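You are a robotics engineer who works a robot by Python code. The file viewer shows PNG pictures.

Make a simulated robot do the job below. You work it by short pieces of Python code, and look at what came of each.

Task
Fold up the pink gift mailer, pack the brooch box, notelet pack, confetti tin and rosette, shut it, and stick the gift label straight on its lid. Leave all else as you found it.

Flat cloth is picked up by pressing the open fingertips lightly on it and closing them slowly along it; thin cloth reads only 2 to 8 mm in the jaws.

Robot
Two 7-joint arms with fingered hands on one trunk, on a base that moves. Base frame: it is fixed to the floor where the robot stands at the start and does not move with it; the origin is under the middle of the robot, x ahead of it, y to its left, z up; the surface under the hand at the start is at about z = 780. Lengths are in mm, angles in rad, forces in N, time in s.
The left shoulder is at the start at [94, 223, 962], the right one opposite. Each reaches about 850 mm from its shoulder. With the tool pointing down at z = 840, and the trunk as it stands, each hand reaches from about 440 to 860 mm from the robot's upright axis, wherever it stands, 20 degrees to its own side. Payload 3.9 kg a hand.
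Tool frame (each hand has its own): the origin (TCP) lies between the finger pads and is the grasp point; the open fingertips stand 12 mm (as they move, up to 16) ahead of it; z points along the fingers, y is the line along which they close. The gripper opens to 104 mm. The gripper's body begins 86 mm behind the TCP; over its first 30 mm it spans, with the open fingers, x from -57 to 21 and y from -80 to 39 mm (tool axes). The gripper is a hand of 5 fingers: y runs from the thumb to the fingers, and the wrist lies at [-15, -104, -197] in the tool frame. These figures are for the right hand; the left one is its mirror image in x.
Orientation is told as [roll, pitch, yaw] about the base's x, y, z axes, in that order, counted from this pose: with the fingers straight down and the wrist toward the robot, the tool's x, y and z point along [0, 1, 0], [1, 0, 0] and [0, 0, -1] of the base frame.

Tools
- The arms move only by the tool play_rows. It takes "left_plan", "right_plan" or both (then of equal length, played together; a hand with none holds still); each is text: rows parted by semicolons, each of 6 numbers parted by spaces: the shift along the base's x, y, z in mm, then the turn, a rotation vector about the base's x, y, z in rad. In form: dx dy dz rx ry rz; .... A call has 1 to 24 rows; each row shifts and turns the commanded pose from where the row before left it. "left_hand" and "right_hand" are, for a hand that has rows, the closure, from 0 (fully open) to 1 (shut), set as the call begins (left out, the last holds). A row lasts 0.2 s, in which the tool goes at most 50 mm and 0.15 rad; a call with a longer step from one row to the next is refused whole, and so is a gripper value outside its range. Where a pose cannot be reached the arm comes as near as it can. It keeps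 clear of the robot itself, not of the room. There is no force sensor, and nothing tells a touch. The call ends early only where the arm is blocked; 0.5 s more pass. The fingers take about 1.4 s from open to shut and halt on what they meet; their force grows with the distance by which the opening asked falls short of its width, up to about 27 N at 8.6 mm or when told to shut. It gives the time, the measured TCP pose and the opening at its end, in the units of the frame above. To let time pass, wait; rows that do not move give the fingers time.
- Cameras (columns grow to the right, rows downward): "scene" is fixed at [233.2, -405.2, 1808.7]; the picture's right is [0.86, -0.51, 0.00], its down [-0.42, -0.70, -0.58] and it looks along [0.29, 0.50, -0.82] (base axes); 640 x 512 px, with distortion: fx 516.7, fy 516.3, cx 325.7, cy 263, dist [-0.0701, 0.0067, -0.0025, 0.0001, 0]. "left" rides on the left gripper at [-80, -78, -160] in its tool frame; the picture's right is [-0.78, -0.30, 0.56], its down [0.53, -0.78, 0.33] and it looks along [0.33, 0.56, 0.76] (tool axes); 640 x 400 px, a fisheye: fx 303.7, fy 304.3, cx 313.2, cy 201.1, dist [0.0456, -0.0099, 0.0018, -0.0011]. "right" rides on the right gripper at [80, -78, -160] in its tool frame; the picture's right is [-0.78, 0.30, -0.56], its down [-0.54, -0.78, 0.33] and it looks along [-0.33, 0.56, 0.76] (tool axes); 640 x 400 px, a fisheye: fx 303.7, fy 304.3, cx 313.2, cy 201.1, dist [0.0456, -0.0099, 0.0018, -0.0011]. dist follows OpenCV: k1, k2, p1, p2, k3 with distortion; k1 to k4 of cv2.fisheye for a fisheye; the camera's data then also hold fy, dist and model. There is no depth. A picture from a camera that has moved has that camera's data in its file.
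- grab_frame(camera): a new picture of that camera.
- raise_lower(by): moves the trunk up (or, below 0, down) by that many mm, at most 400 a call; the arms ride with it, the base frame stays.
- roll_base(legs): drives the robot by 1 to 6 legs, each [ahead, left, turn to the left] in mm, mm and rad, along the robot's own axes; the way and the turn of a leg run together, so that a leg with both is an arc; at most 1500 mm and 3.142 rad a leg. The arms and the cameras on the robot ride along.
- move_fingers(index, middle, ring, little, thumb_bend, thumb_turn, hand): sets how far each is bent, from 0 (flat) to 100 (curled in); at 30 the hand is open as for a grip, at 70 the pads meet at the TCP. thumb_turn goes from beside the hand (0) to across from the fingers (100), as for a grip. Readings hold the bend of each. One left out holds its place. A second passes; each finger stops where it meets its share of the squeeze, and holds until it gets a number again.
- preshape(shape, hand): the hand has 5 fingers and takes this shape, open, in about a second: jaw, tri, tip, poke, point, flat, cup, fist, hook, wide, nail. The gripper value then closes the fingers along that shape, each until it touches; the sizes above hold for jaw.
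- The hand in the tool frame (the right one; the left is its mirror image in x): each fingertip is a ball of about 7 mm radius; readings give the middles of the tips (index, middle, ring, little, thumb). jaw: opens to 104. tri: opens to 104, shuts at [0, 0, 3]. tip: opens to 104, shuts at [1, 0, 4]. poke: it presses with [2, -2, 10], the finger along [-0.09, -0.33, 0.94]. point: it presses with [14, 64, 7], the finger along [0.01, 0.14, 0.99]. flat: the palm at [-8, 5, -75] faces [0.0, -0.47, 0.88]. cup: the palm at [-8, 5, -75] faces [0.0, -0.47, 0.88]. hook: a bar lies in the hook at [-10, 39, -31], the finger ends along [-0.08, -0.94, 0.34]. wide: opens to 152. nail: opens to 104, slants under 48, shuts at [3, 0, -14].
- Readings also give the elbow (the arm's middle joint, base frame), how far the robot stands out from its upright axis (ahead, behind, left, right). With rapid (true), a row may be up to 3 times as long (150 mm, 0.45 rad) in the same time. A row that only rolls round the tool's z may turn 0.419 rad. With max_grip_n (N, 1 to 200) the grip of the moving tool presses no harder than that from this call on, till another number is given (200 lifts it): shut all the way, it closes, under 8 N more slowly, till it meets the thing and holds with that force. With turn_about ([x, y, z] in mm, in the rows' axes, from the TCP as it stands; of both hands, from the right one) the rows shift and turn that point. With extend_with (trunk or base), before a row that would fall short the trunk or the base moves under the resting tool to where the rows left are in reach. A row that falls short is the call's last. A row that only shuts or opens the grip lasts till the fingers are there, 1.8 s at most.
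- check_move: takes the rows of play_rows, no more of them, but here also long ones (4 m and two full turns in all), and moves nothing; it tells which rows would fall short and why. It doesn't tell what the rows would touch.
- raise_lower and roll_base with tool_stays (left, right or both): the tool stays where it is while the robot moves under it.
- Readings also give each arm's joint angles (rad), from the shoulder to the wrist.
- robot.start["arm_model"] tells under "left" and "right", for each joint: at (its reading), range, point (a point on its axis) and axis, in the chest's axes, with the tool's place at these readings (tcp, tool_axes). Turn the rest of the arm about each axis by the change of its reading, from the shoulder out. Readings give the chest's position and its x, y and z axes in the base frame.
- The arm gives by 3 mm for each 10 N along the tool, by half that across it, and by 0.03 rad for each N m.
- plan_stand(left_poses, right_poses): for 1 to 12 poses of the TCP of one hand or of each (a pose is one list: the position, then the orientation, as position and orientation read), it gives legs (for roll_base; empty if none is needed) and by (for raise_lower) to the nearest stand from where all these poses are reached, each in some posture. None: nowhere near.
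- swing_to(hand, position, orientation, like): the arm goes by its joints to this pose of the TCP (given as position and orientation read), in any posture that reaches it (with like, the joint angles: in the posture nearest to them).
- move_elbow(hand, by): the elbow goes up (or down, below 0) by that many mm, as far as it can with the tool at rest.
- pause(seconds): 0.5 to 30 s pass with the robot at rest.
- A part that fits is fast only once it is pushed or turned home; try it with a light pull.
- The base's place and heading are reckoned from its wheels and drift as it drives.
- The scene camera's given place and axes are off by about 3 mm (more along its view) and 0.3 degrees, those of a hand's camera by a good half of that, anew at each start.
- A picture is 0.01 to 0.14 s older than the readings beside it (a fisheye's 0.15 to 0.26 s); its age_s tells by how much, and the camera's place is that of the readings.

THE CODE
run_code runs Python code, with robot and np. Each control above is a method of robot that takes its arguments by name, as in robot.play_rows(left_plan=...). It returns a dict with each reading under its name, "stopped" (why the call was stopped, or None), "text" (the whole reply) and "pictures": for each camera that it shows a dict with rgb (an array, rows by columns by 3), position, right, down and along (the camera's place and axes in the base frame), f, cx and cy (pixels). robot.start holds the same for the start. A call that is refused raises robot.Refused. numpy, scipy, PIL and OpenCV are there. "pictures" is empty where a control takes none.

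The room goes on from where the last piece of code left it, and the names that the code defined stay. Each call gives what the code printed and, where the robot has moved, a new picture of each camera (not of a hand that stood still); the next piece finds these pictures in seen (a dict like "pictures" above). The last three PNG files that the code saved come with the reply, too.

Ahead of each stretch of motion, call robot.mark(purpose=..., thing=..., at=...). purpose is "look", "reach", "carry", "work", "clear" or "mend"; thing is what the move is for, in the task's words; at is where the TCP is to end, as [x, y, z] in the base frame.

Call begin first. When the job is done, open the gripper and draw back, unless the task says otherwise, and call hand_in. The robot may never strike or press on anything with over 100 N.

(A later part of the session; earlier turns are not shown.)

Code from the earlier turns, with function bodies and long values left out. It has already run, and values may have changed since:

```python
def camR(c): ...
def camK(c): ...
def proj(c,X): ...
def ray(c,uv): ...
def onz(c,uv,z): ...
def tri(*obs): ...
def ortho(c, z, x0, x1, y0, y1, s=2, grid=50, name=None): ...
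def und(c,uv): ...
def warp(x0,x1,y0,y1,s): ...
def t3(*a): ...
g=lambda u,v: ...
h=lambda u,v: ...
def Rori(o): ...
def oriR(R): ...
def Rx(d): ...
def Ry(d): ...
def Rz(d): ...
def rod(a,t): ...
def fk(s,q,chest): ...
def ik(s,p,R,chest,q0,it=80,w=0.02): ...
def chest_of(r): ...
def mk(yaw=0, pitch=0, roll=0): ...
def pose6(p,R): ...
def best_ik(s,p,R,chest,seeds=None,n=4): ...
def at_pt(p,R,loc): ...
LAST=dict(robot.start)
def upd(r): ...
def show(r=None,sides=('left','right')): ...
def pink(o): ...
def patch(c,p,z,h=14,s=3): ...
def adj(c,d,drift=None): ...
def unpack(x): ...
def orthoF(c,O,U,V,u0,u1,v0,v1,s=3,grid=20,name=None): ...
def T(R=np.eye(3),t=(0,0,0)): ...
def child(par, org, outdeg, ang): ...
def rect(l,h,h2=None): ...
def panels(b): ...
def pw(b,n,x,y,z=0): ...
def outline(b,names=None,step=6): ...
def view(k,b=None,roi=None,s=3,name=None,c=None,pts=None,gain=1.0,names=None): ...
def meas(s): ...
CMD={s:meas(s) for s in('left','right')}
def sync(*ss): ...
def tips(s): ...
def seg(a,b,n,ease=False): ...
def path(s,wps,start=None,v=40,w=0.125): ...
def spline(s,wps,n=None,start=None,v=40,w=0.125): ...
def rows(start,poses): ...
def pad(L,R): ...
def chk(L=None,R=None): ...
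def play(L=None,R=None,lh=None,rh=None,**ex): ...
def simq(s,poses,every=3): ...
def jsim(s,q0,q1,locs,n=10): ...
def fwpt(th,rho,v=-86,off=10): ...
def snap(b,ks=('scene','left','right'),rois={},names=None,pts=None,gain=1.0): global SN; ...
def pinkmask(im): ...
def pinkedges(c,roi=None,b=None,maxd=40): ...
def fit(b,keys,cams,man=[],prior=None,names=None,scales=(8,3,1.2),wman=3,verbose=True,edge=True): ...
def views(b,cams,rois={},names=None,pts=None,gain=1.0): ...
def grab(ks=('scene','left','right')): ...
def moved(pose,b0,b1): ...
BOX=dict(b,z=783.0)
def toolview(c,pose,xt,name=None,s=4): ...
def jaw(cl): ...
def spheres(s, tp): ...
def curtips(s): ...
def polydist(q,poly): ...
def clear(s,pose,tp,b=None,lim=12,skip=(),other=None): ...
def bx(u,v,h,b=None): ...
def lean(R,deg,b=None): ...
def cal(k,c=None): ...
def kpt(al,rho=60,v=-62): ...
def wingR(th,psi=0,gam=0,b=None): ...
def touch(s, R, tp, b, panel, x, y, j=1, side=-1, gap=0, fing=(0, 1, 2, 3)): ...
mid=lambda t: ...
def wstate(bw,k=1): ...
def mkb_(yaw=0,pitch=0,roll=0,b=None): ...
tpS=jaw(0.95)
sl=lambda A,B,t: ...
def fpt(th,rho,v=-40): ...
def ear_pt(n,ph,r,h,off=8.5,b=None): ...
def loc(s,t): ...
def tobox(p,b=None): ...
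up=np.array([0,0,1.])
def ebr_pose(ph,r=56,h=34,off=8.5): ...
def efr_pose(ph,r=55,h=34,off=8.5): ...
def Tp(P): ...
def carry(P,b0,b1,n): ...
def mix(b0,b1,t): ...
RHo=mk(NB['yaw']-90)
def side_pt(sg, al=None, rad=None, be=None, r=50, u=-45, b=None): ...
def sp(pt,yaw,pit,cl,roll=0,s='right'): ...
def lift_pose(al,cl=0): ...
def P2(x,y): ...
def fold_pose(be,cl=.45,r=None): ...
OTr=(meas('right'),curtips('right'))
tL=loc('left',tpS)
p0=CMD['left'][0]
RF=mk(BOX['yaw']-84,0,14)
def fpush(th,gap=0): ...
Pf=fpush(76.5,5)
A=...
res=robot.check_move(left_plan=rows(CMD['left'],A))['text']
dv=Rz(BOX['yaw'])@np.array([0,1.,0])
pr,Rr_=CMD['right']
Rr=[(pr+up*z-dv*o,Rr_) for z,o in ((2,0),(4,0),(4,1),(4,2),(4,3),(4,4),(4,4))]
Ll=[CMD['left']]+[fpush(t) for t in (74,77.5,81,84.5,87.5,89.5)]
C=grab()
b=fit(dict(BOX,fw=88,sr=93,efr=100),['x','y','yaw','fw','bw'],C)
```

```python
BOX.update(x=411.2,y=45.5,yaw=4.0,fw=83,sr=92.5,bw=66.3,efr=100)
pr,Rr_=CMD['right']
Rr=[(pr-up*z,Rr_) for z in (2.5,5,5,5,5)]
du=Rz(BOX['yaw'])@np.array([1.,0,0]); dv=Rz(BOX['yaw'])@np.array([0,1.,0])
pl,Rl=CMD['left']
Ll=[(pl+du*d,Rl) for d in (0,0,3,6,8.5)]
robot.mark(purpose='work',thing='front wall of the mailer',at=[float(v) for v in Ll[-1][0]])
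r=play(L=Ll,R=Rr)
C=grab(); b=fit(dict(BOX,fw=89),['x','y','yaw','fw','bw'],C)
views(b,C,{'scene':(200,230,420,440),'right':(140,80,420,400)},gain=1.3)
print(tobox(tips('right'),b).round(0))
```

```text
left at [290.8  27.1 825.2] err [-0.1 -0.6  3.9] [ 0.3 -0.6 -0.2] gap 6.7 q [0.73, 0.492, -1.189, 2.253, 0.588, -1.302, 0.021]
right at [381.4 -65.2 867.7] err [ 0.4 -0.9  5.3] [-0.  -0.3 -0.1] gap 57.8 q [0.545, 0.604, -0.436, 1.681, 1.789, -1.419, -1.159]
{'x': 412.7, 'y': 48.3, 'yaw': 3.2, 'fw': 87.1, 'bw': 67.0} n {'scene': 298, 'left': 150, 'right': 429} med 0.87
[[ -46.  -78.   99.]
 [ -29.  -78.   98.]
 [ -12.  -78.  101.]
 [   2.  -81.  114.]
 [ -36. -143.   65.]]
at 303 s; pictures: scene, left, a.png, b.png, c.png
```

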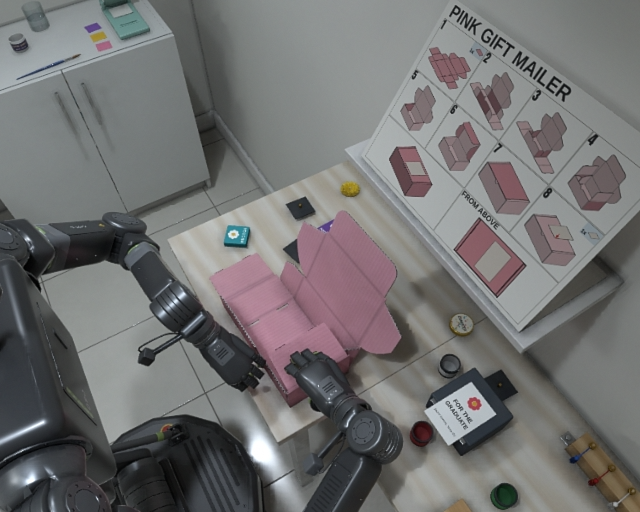

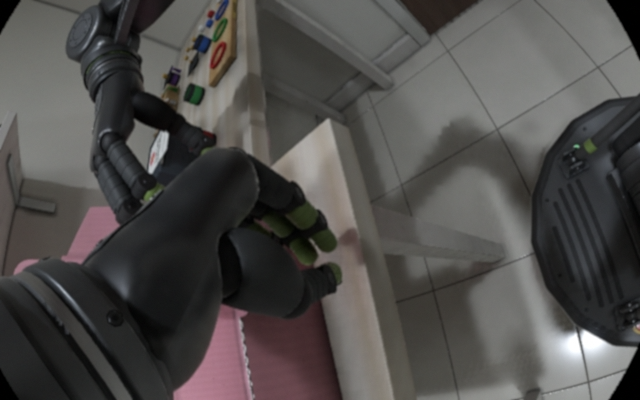

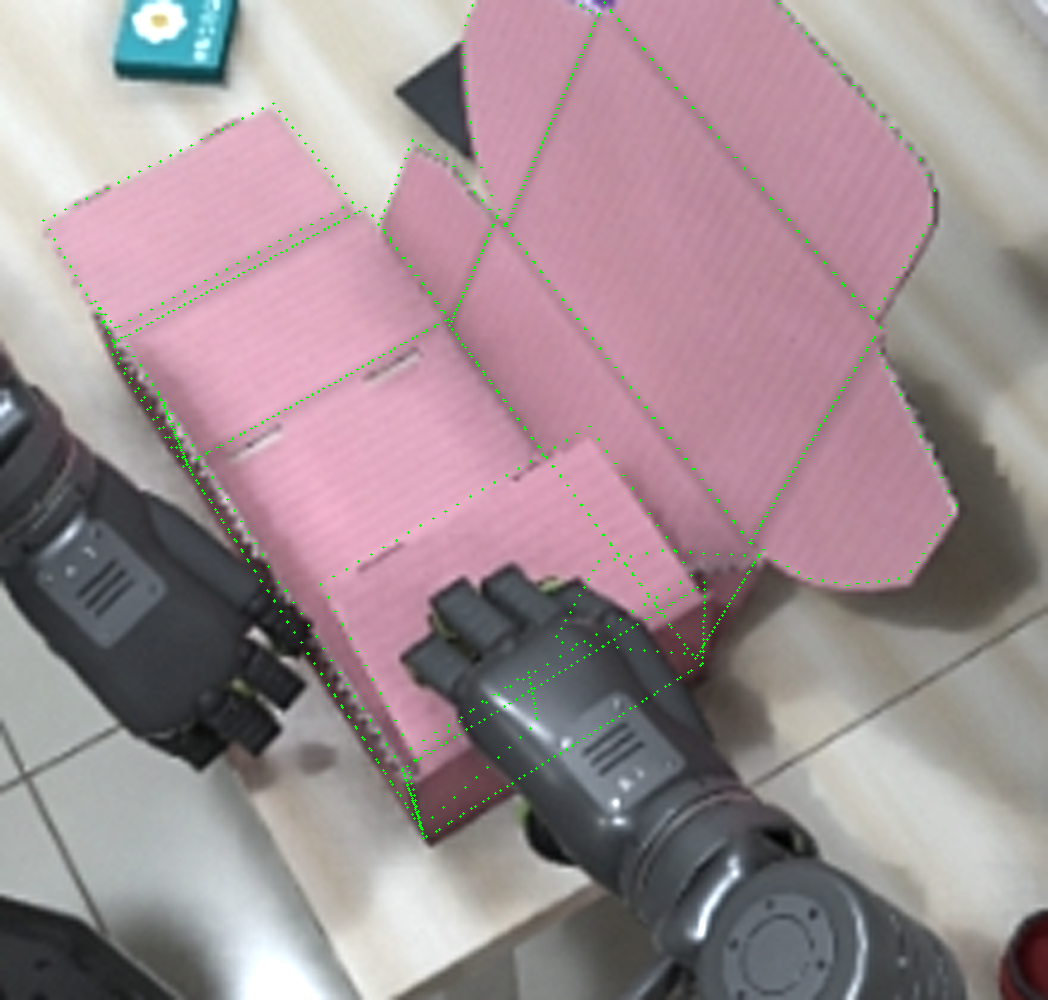

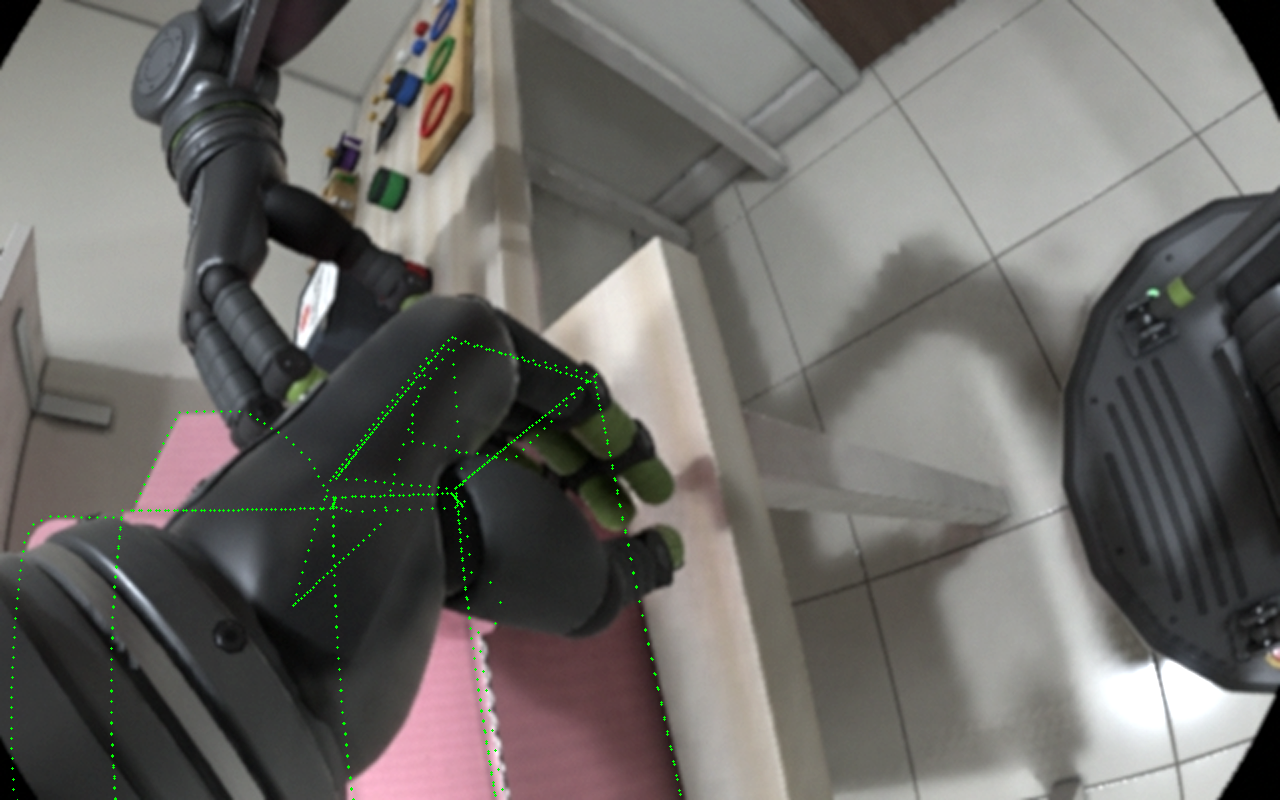

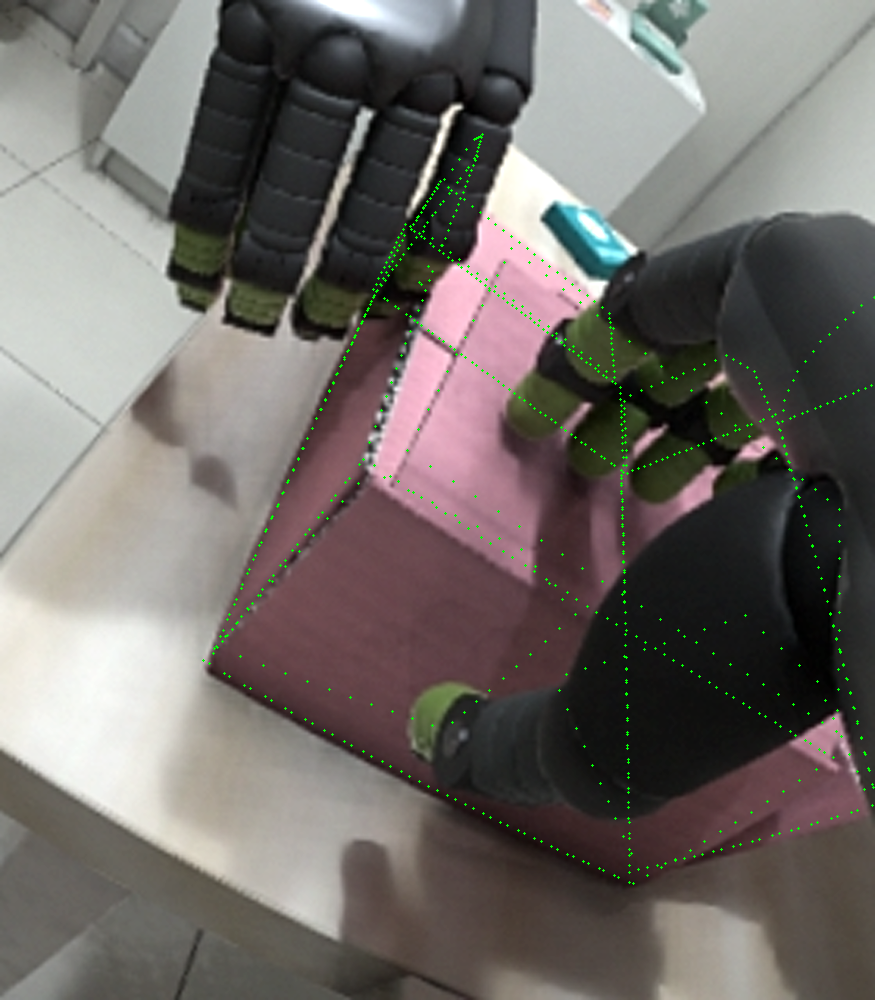

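```python
upd(robot.pause(seconds=20))
BOX.update(x=412.5,y=46.5,yaw=3.4,fw=88,sr=91,ir=74,bw=67,efr=97,ebr=110)
du=Rz(BOX['yaw'])@np.array([1.,0,0]); dv=Rz(BOX['yaw'])@np.array([0,1.,0])
OTr=(meas('right'),curtips('right'))
print(panels(BOX)['wl'][1])
def wpush(bw,lid=0,gap=0):
    b_=dict(BOX,bw=bw,lid=lid)
    R=mk(BOX['yaw']-80,np.interp(bw,[67,90],[24,24]),np.interp(bw+lid,[67,100],[-24,-8]))
    return at_pt(pw(b_,'wl',32,-100,-(8.5+gap)),R,tL[0]),R
for bw,l in ((67,0),(75,4),(83,7),(90,10)):
    P=wpush(bw,l); print(P[0].round(0),clear('left',P,tpS,dict(BOX,bw=bw,lid=l),other=OTr,lim=20),'|',clear('right',meas('right'),curtips('right'),dict(BOX,bw=bw,lid=l),skip=('ir','irs','sr'),lim=20))
Pw=wpush(67,0,9); p0=CMD['left'][0]
A=spline('left',[(p0-du*14+up*22,RF),(bx(-118,40,108),mk(BOX['yaw']-82,4,8)),(bx(20,205,150),mk(BOX['yaw']-80,18,-10)),(Pw[0]+dv*72+up*8-du*15,Pw[1]),(Pw[0]+dv*35+du*6+up*3,Pw[1]),Pw],v=45)
for P in A: print(P[0].round(0),clear('left',P,tpS,BOX,other=OTr))
simq('left',A,3); chk(L=A)
```

```text
[(0, -2), (15, -6), (33, -16), (49, -32), (66, -58), (68.5, -66), (68.5, -109), (0, -132)]
[555. 196. 941.] lid:i 20; wl:t -3,i -2,iT -1,tT 1 | 
[526. 194. 952.] wl:t -3,iT -1,i -1,tT 0 | 
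[496. 193. 958.] wl:t -2,iT -2,tT -1,i 0 | 
[469. 191. 959.] wl:t -2,tT -2,iT -2,i 0 | 
[278.  30. 854.] 
[287.  64. 882.] 
[300.  97. 897.] 
[317. 135. 907.] 
[339. 174. 916.] 
[365. 210. 922.] 
[393. 238. 928.] 
[423. 253. 933.] 
[462. 260. 938.] 
[507. 266. 943.] 
[543. 268. 945.] 
[567. 236. 941.] 
[563. 197. 937.] wl:t 6,i 7,iT 7,tT 10
2 [ 0.8   0.77 -0.92  2.33  1.12 -1.19 -0.12] 0.1 0.0 elb [171. 484. 983.] wr [ 269.  216. 1084.]
5 [ 0.76  1.04 -0.71  1.99  1.79 -1.1  -0.66] 0.0 0.0 elb [ 123.  542. 1030.] wr [ 356.  359. 1089.]
8 [ 0.95  0.84 -0.7   1.38  2.02 -1.39 -0.89] 0.1 0.0 elb [ 184.  502. 1024.] wr [ 474.  434. 1079.]
11 [ 1.33  0.39 -0.79  0.41  1.97 -1.64 -1.15] 0.0 0.0 elb [ 295.  380. 1078.] wr [ 594.  423. 1060.]
12 [ 1.25  0.4  -0.79  0.6   1.98 -1.54 -1.04] 0.0 0.0 elb [ 287.  382. 1057.] wr [ 591.  384. 1057.]
every row is in reach
left fingertips at the last pose, as now bent (base frame): [[562.0, 185.0, 943.0], [576.0, 189.0, 935.0], [592.0, 193.0, 932.0], [614.0, 206.0, 933.0], [559.0, 204.0, 933.0]]
at 323 s; pictures: scene
```

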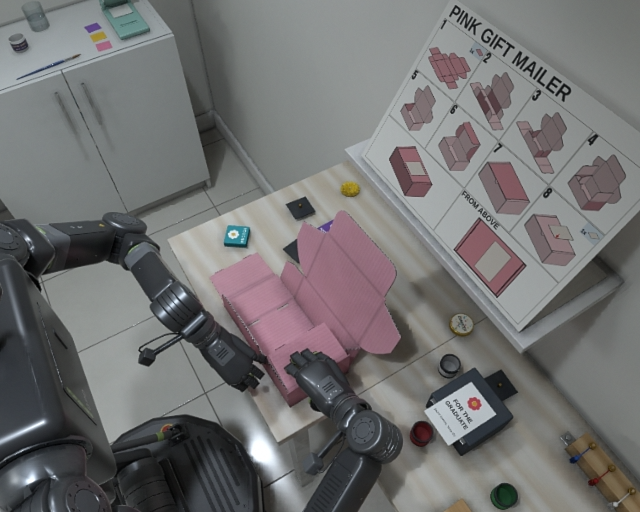

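```python
robot.mark(purpose='reach',thing='back wall of the mailer, by the lid wing',at=[float(v) for v in Pw[0]])
r=play(L=A)
C=grab(); b=fit(dict(BOX),['x','y','yaw','fw','bw'],C)
pr,Rr_=CMD['right']
Ll=[wpush(w,l) for w,l in ((68,0),(71,2),(75,4),(79,5),(82,6))]
Rr=[(pr-up*z,Rr_) for z in (0,0,1,3,5)]
robot.mark(purpose='work',thing='back wall of the mailer',at=[float(v) for v in Ll[-1][0]])
r=play(L=Ll,R=Rr)
C=grab(); b=fit(dict(b,bw=81,lid=7,wl=5),['x','y','yaw','fw','bw','lid','wl'],C)
views(b,C,{'scene':(190,190,420,440),'right':(140,80,640,400)},gain=1.3)
print(tobox(tips('right'),b).round(0))
```

```text
left at [564.3 195.7 939.4] err [ 0.8 -1.1  2.2] [ 0.4 -0.2 -0. ] gap 6.8 q [1.223, 0.405, -0.703, 0.665, 1.902, -1.548, -0.995]
right at [381.8 -64.7 866. ] err [ 0.8 -0.4  3.6] [ 0.1 -0.1 -0. ] gap 58.0 q [0.545, 0.604, -0.438, 1.682, 1.787, -1.421, -1.159]
{'x': 410.6, 'y': 48.6, 'yaw': 3.0, 'fw': 95.4, 'bw': 67.0} n {'scene': 296, 'left': 631, 'right': 517} med 0.78
left at [501.1 193.  960. ] err [0.  0.2 2.3] [ 0.3 -0.   0. ] gap 4.9 q [1.021, 0.672, -0.689, 1.332, 1.929, -1.332, -0.805]
right at [381.8 -64.2 858.9] err [0.8 0.1 1.5] [-0.1 -0.2 -0.2] gap 58.3 q [0.539, 0.602, -0.442, 1.676, 1.782, -1.419, -1.169]
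{'x': 414.2, 'y': 47.2, 'yaw': 3.7, 'fw': 86.0, 'bw': 86.4, 'lid': 0.0, 'wl': 3.5} n {'scene': 267, 'left': 520, 'right': 562} med 0.71
[[ -47.  -75.   90.]
 [ -30.  -75.   89.]
 [ -14.  -76.   92.]
 [   0.  -79.  105.]
 [ -38. -141.   57.]]
at 329 s; pictures: scene, right, left, a.png, b.png, c.png
```

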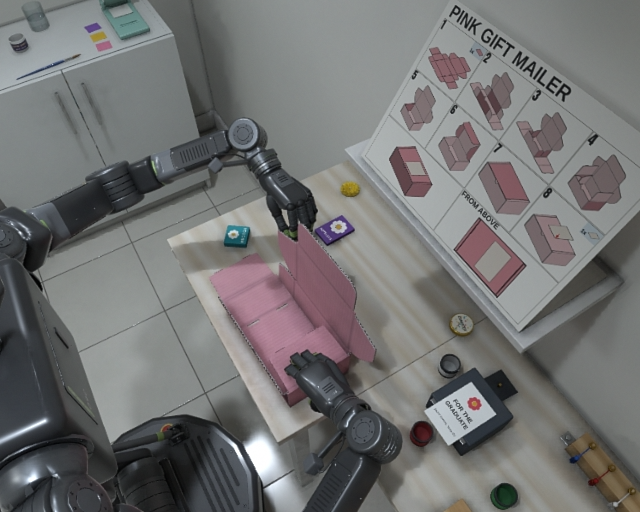

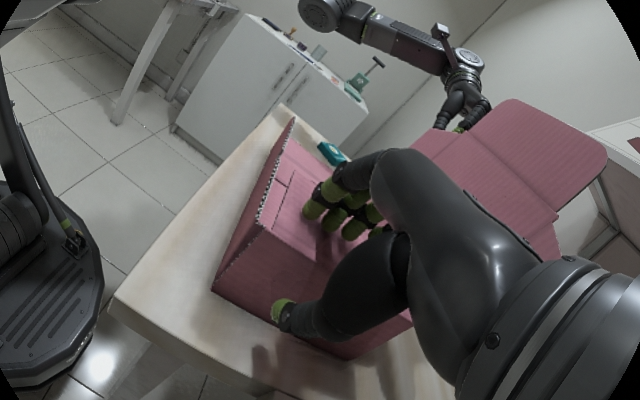

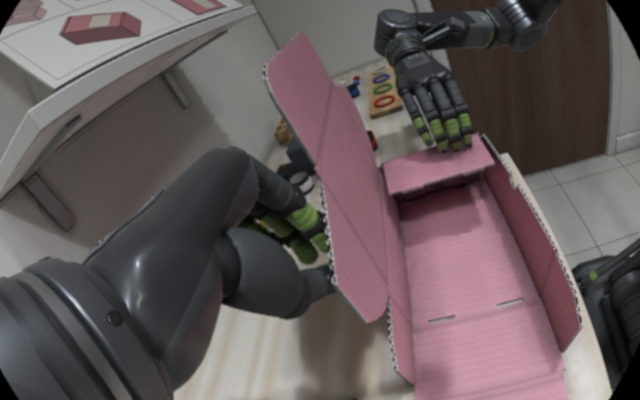

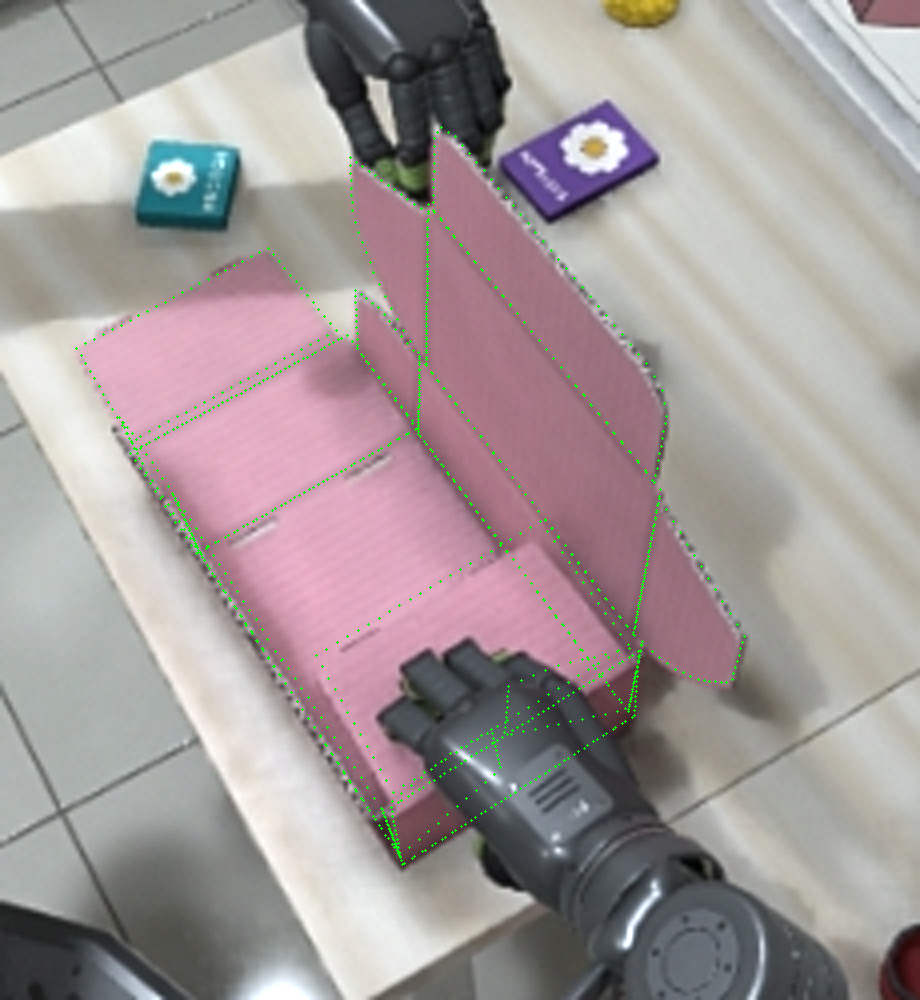

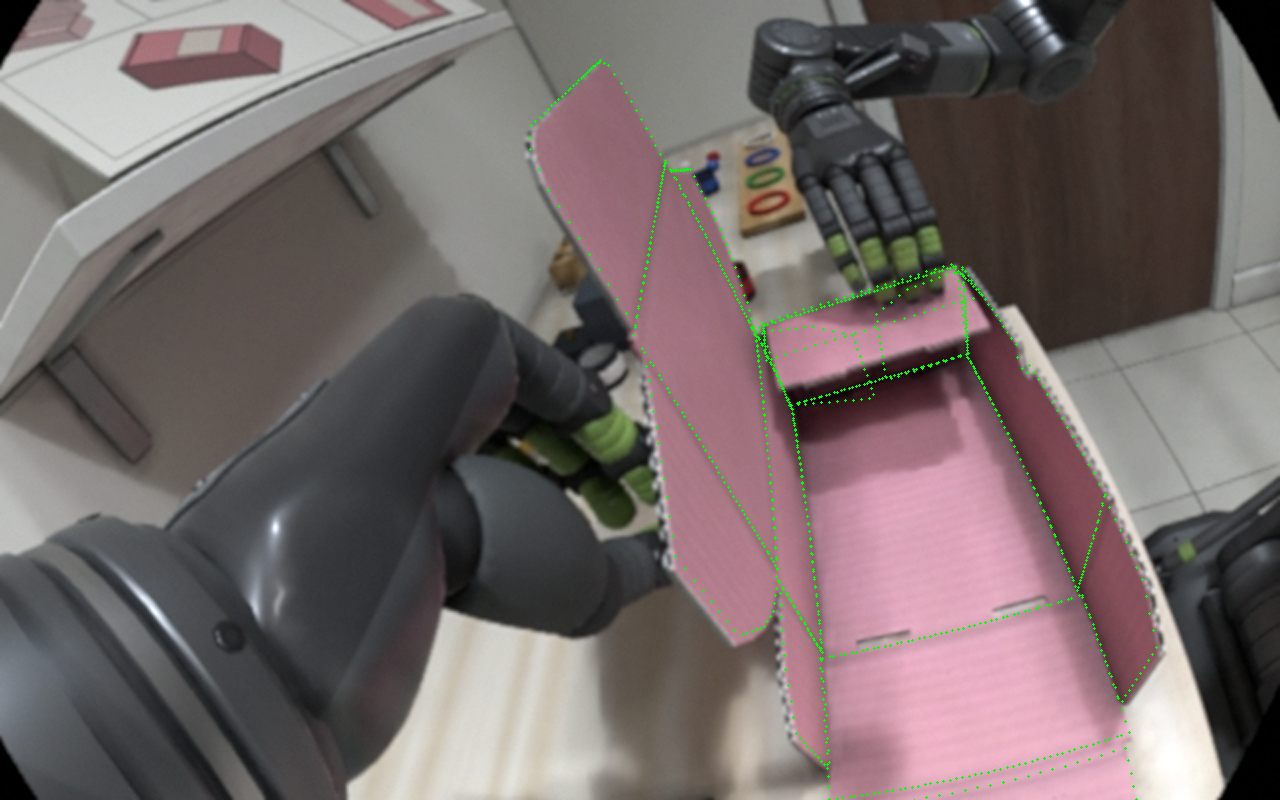

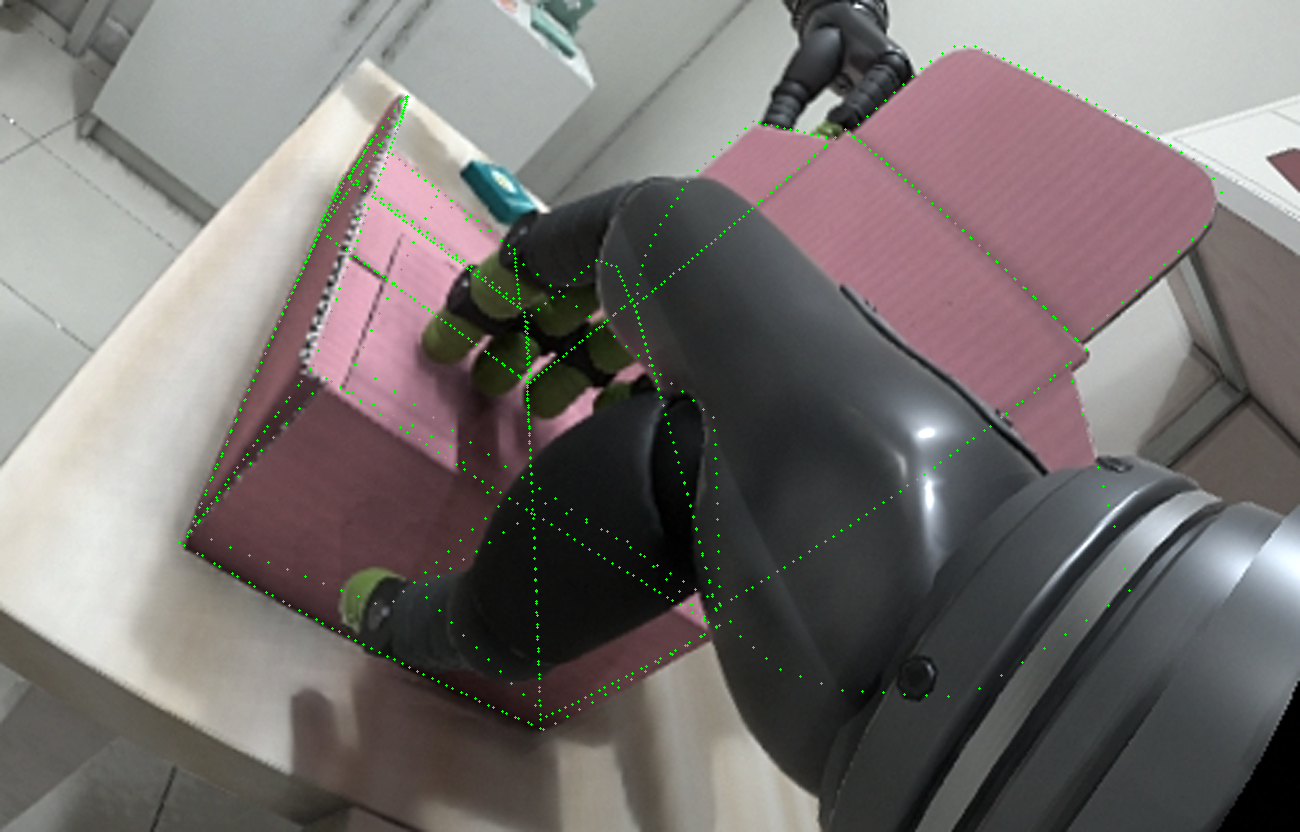

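```python
BOX.update(x=414,y=47.2,yaw=3.7,fw=86,bw=86.4,sr=90,ir=90)
du=Rz(BOX['yaw'])@np.array([1.,0,0]); dv=Rz(BOX['yaw'])@np.array([0,1.,0])
pl,Rl=CMD['left']
Ll=[(pl-du*d,Rl) for d in (4,8,8,8,8)]
Rr=[CMD['right']]+[sp(bx(-44,v,h),y,27,c) for v,h,y,c in ((-72,85,96,.57),(-68,80,95,.57),(-65,75,94,.57),(-64,72,93.7,.57))]
for P in Rr: print(P[0].round(0),tobox(P[0]+jaw(.57)[[0,4]]@P[1].T).round(0).tolist())
robot.mark(purpose='work',thing='right inner panel of the mailer',at=[float(v) for v in Rr[-1][0]])
Rr=Rr[1:]+[Rr[-1]]
r=play(L=Ll,R=Rr,rh=0.57,max_grip_n=200)
C=grab(); b=fit(dict(BOX,bw=89,ir=115),['x','y','yaw','fw','bw','lid'],C)
views(b,C,{'scene':(190,190,420,440),'left':(340,60,600,330),'right':(140,80,640,400)},gain=1.3)
print(tobox(tips('right'),b).round(0))
```

```text
[381. -64. 857.] [[-48.0, -82.0, 85.0], [-39.0, -135.0, 59.0]]
[384. -54. 857.] [[-44.0, -72.0, 85.0], [-36.0, -125.0, 59.0]]
[383. -51. 852.] [[-44.0, -68.0, 80.0], [-37.0, -122.0, 54.0]]
[382. -48. 847.] [[-44.0, -65.0, 75.0], [-38.0, -119.0, 49.0]]
[382. -47. 844.] [[-44.0, -64.0, 72.0], [-38.0, -118.0, 46.0]]
left at [492.9 191.3 961.2] err [-0.2 -1.   3.5] [ 0.3 -0.1  0.1] gap 4.9 q [1.002, 0.689, -0.684, 1.377, 1.929, -1.318, -0.785]
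right at [383.2 -44.7 845.9] err [1.2 2.1 1.5] [ 0.   0.1 -0.3] gap 45.5 q [0.504, 0.572, -0.456, 1.695, 1.724, -1.34, -1.138]
{'x': 413.5, 'y': 48.3, 'yaw': 3.8, 'fw': 85.2, 'bw': 89.0, 'lid': 0.4} n {'scene': 277, 'left': 498, 'right': 559} med 0.69
[[ -42.  -62.   73.]
 [ -25.  -62.   74.]
 [ -10.  -64.   77.]
 [   7.  -68.   89.]
 [ -37. -116.   48.]]
at 331 s; pictures: scene, right, left, a.png, b.png, c.png
```

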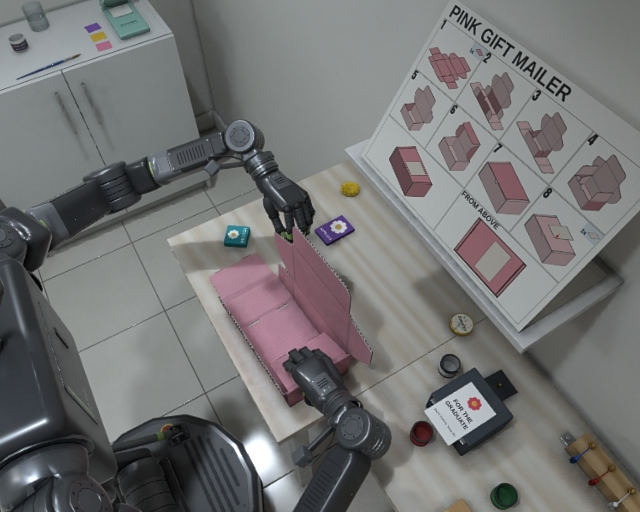

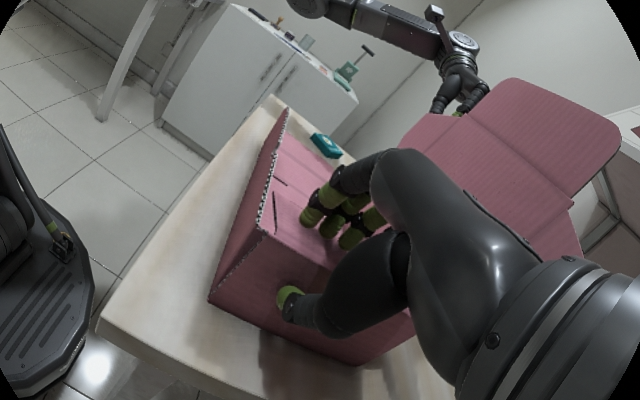

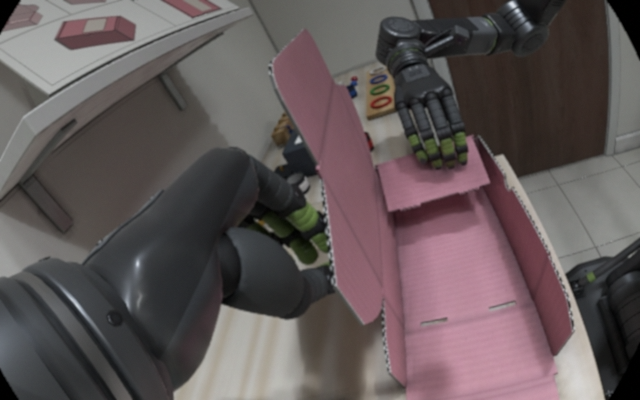

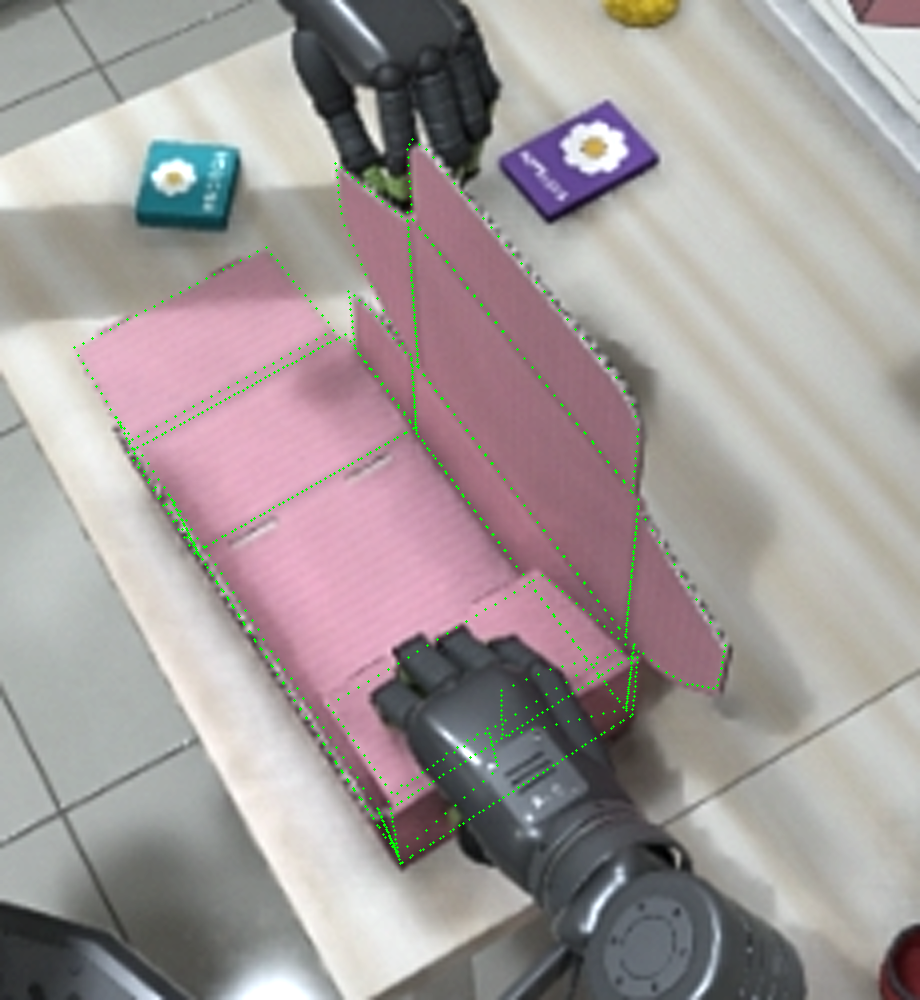

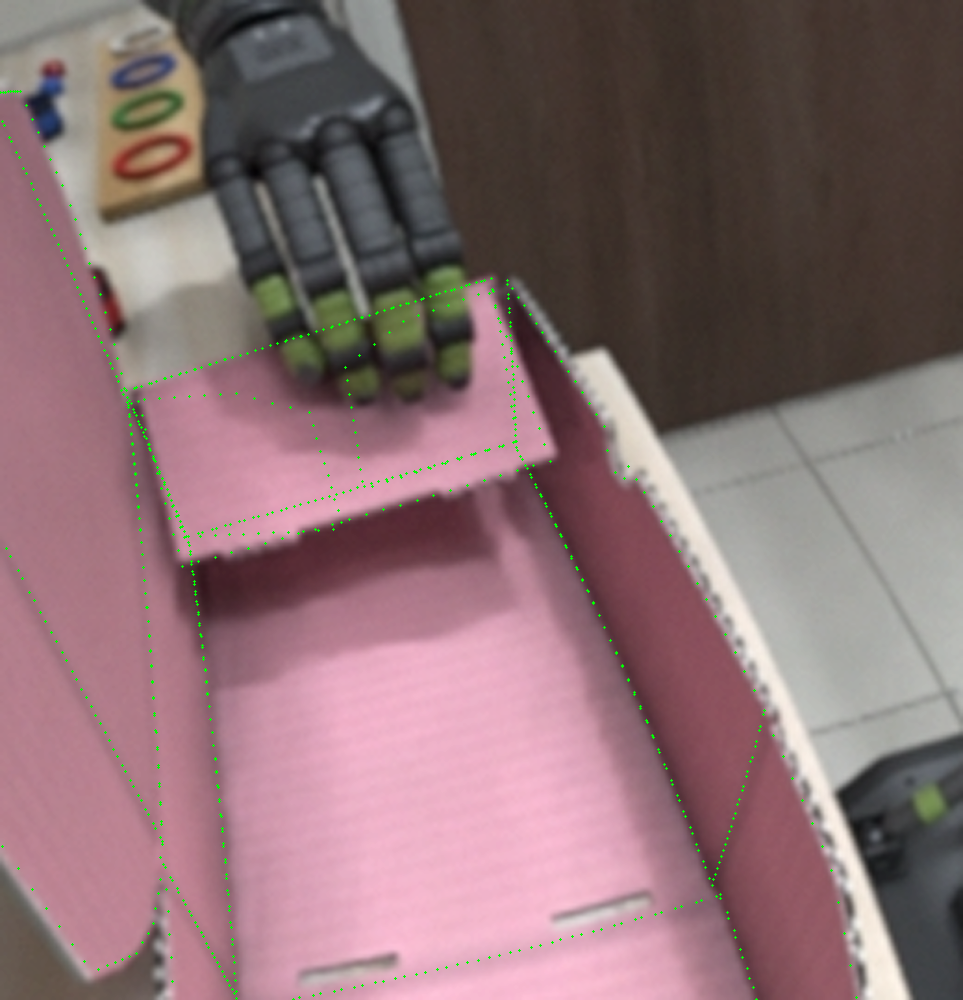

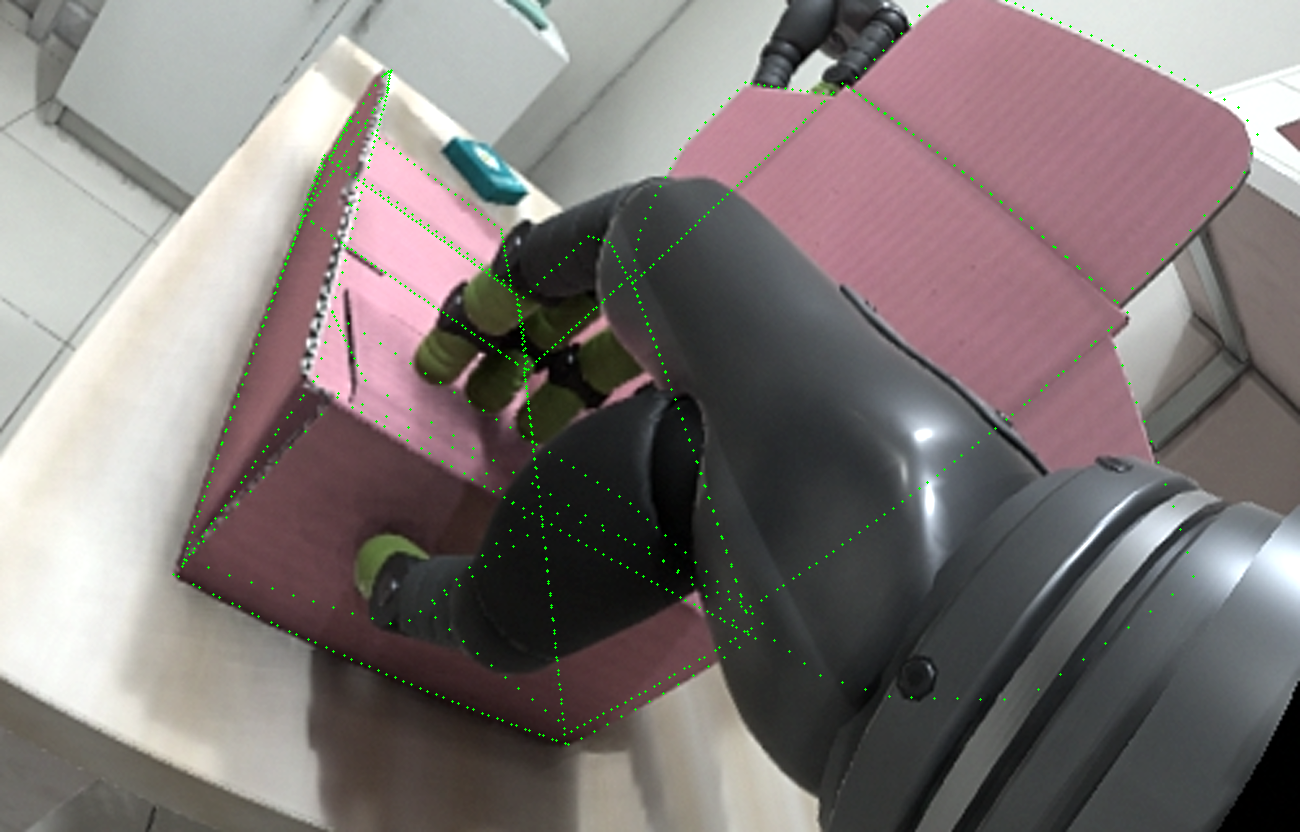

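```python
BOX.update(x=413.7,y=48,yaw=3.8,fw=85.5,bw=89,ir=113)
def tpose(v,h,pit,cl,u=-36):
    R=mk(BOX['yaw']+90,pit); return at_pt(bx(u,v,h),R,jaw(cl)[4]),R
P1=tpose(-117.5,42,13,.72); P2_=tpose(-118,37,0,.9)
robot.mark(purpose='work',thing='right inner panel of the mailer',at=[float(v) for v in P2_[0]])
r=play(R=seg(CMD['right'],P1,2),rh=0.72)
print(tobox(tips('right')).round(0))
r=play(R=seg(P1,P2_,2)+[P2_]*2,rh=1.0)
C=grab(); b=fit(dict(BOX,ir=180),['x','y','yaw','fw','bw','lid'],C)
views(b,C,{'scene':(190,190,420,440),'left':(340,60,600,330),'right':(140,80,640,400)},gain=1.3)
print(tobox(tips('right'),b).round(0))
```

```text
left at [493.  191.5 961.3] err [-0.1 -0.8  3.6] [ 0.3 -0.1  0.1] gap 4.9 q [1.002, 0.688, -0.684, 1.377, 1.927, -1.318, -0.785]
right at [384.6 -48.6 835.2] err [0.4 1.7 3. ] [-0.2 -0.1 -0. ] gap 41.8 q [0.609, 0.588, -0.581, 1.754, 1.522, -1.382, -0.97]
[[ -42.  -65.   55.]
 [ -24.  -62.   56.]
 [  -9.  -67.   59.]
 [   8.  -71.   71.]
 [ -35. -118.   46.]]
left at [492.9 191.5 961.4] err [-0.2 -0.8  3.7] [ 0.4 -0.   0.1] gap 4.9 q [1.0, 0.689, -0.684, 1.379, 1.929, -1.318, -0.785]
right at [384.6 -58.9 822.5] err [-0.1  0.1  0.1] [-0.2 -0.1 -0.3] gap 22.4 q [0.696, 0.583, -0.698, 1.794, 1.351, -1.464, -0.829]
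{'x': 411.4, 'y': 48.0, 'yaw': 4.0, 'fw': 87.0, 'bw': 88.5, 'lid': 0.1} n {'scene': 282, 'left': 516, 'right': 585} med 0.55
[[ -40.  -85.   36.]
 [ -23.  -85.   37.]
 [  -6.  -85.   40.]
 [   8.  -87.   52.]
 [ -36. -117.   37.]]
at 335 s; pictures: scene, right, a.png, b.png, c.png
```

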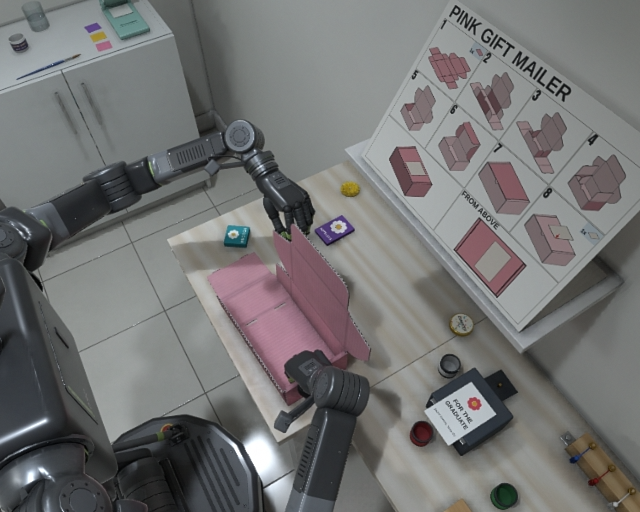

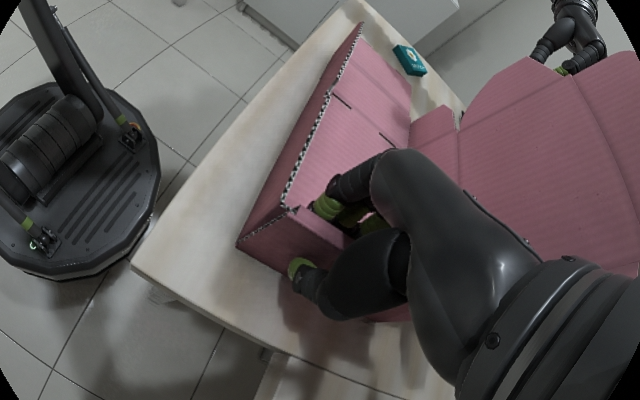

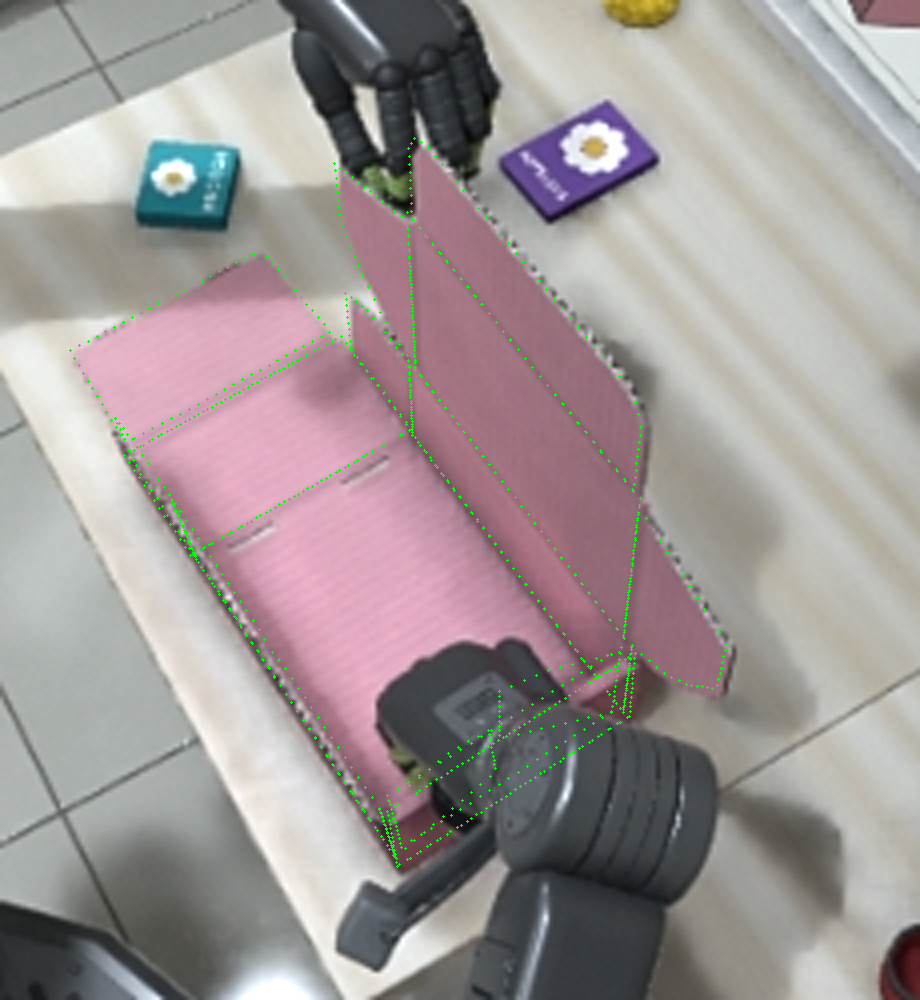

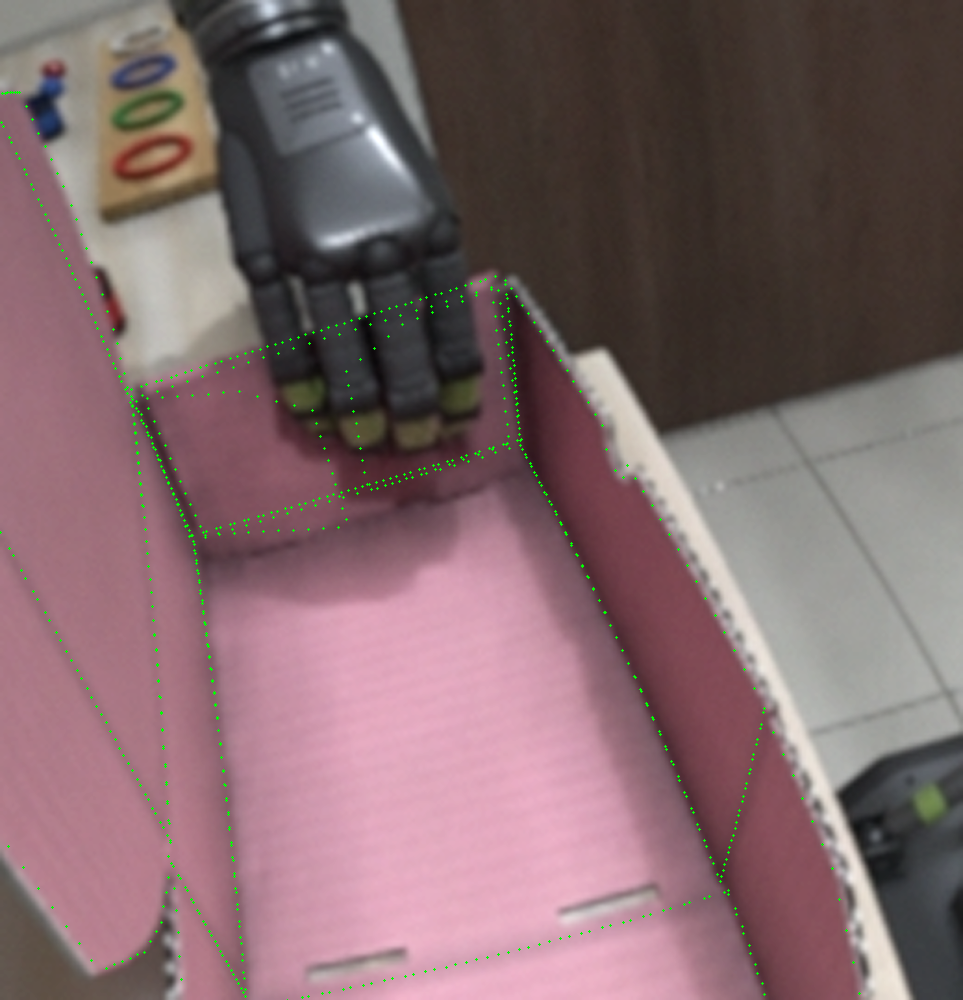

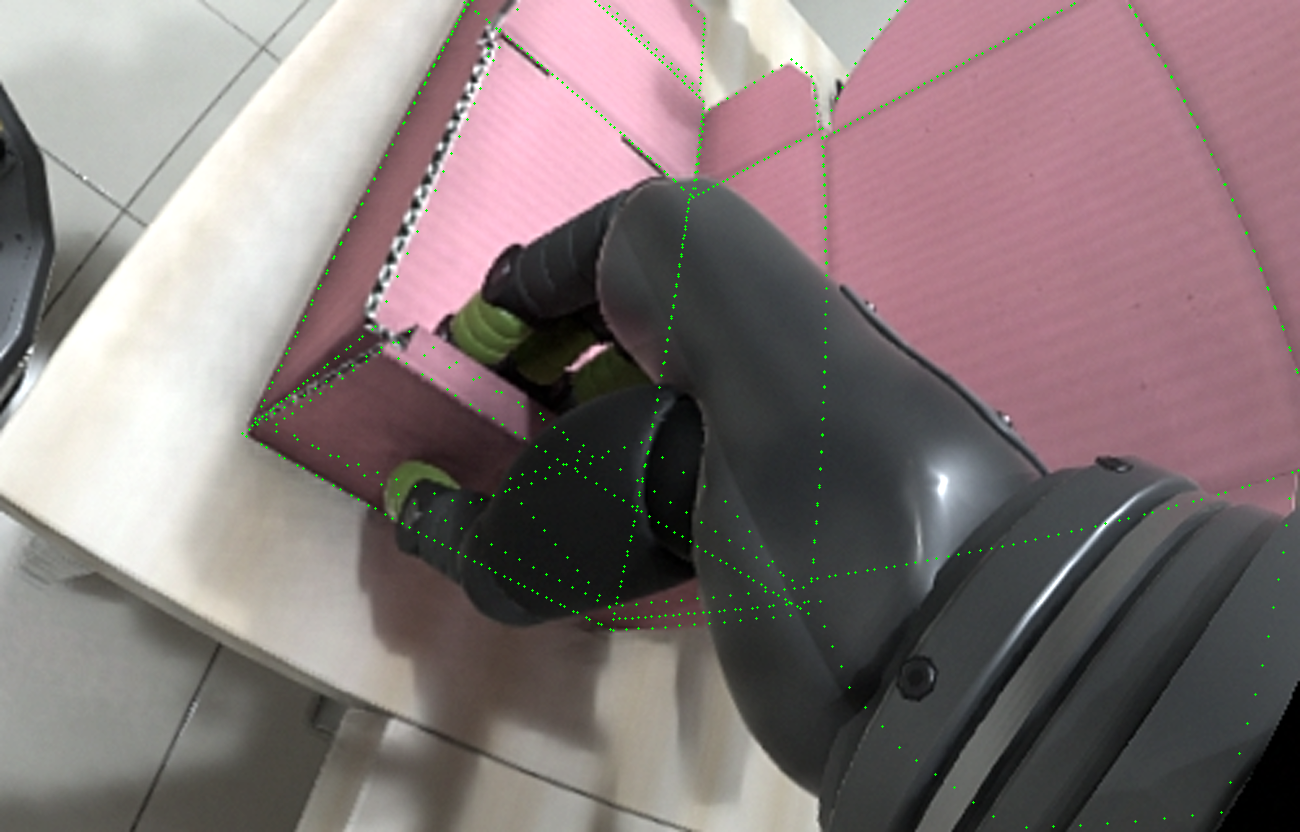

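```python
upd(robot.pause(seconds=2))
C=grab(); print(LAST['right_finger_gap'],LAST['right_bend'],LAST['right_fingertips'])
for ir in (160,165,170): print(ir,[proj(C['left'],pw(dict(b,ir=ir),'ir',76,y,-1.5)).round(1) for y in (66,-66)])
view('left',None,(385,150,500,230),11,'a.png',c=C['left'],gain=1.7)
view('right',None,(220,170,370,290),8,'b.png',c=C['right'],gain=1.5)
view('scene',None,(275,335,360,410),12,'c.png',c=C['scene'],gain=1.4)
```

```text
12.8 [66.0, 66.0, 65.0, 66.0, 68.0, 100.0] [[6.5, 12.8, 3.0], [-10.9, 13.5, 3.0], [-27.1, 15.0, -1.0], [-41.0, 14.1, -12.2], [1.0, -5.7, -0.1]]
160 [array([395.6, 213.5]), array([482.4, 188.6])]
165 [array([395.6, 211.9]), array([481.2, 187.2])]
170 [array([395.5, 209.9]), array([479.9, 185.5])]
at 337 s; pictures: scene, right, a.png, b.png, c.png
```

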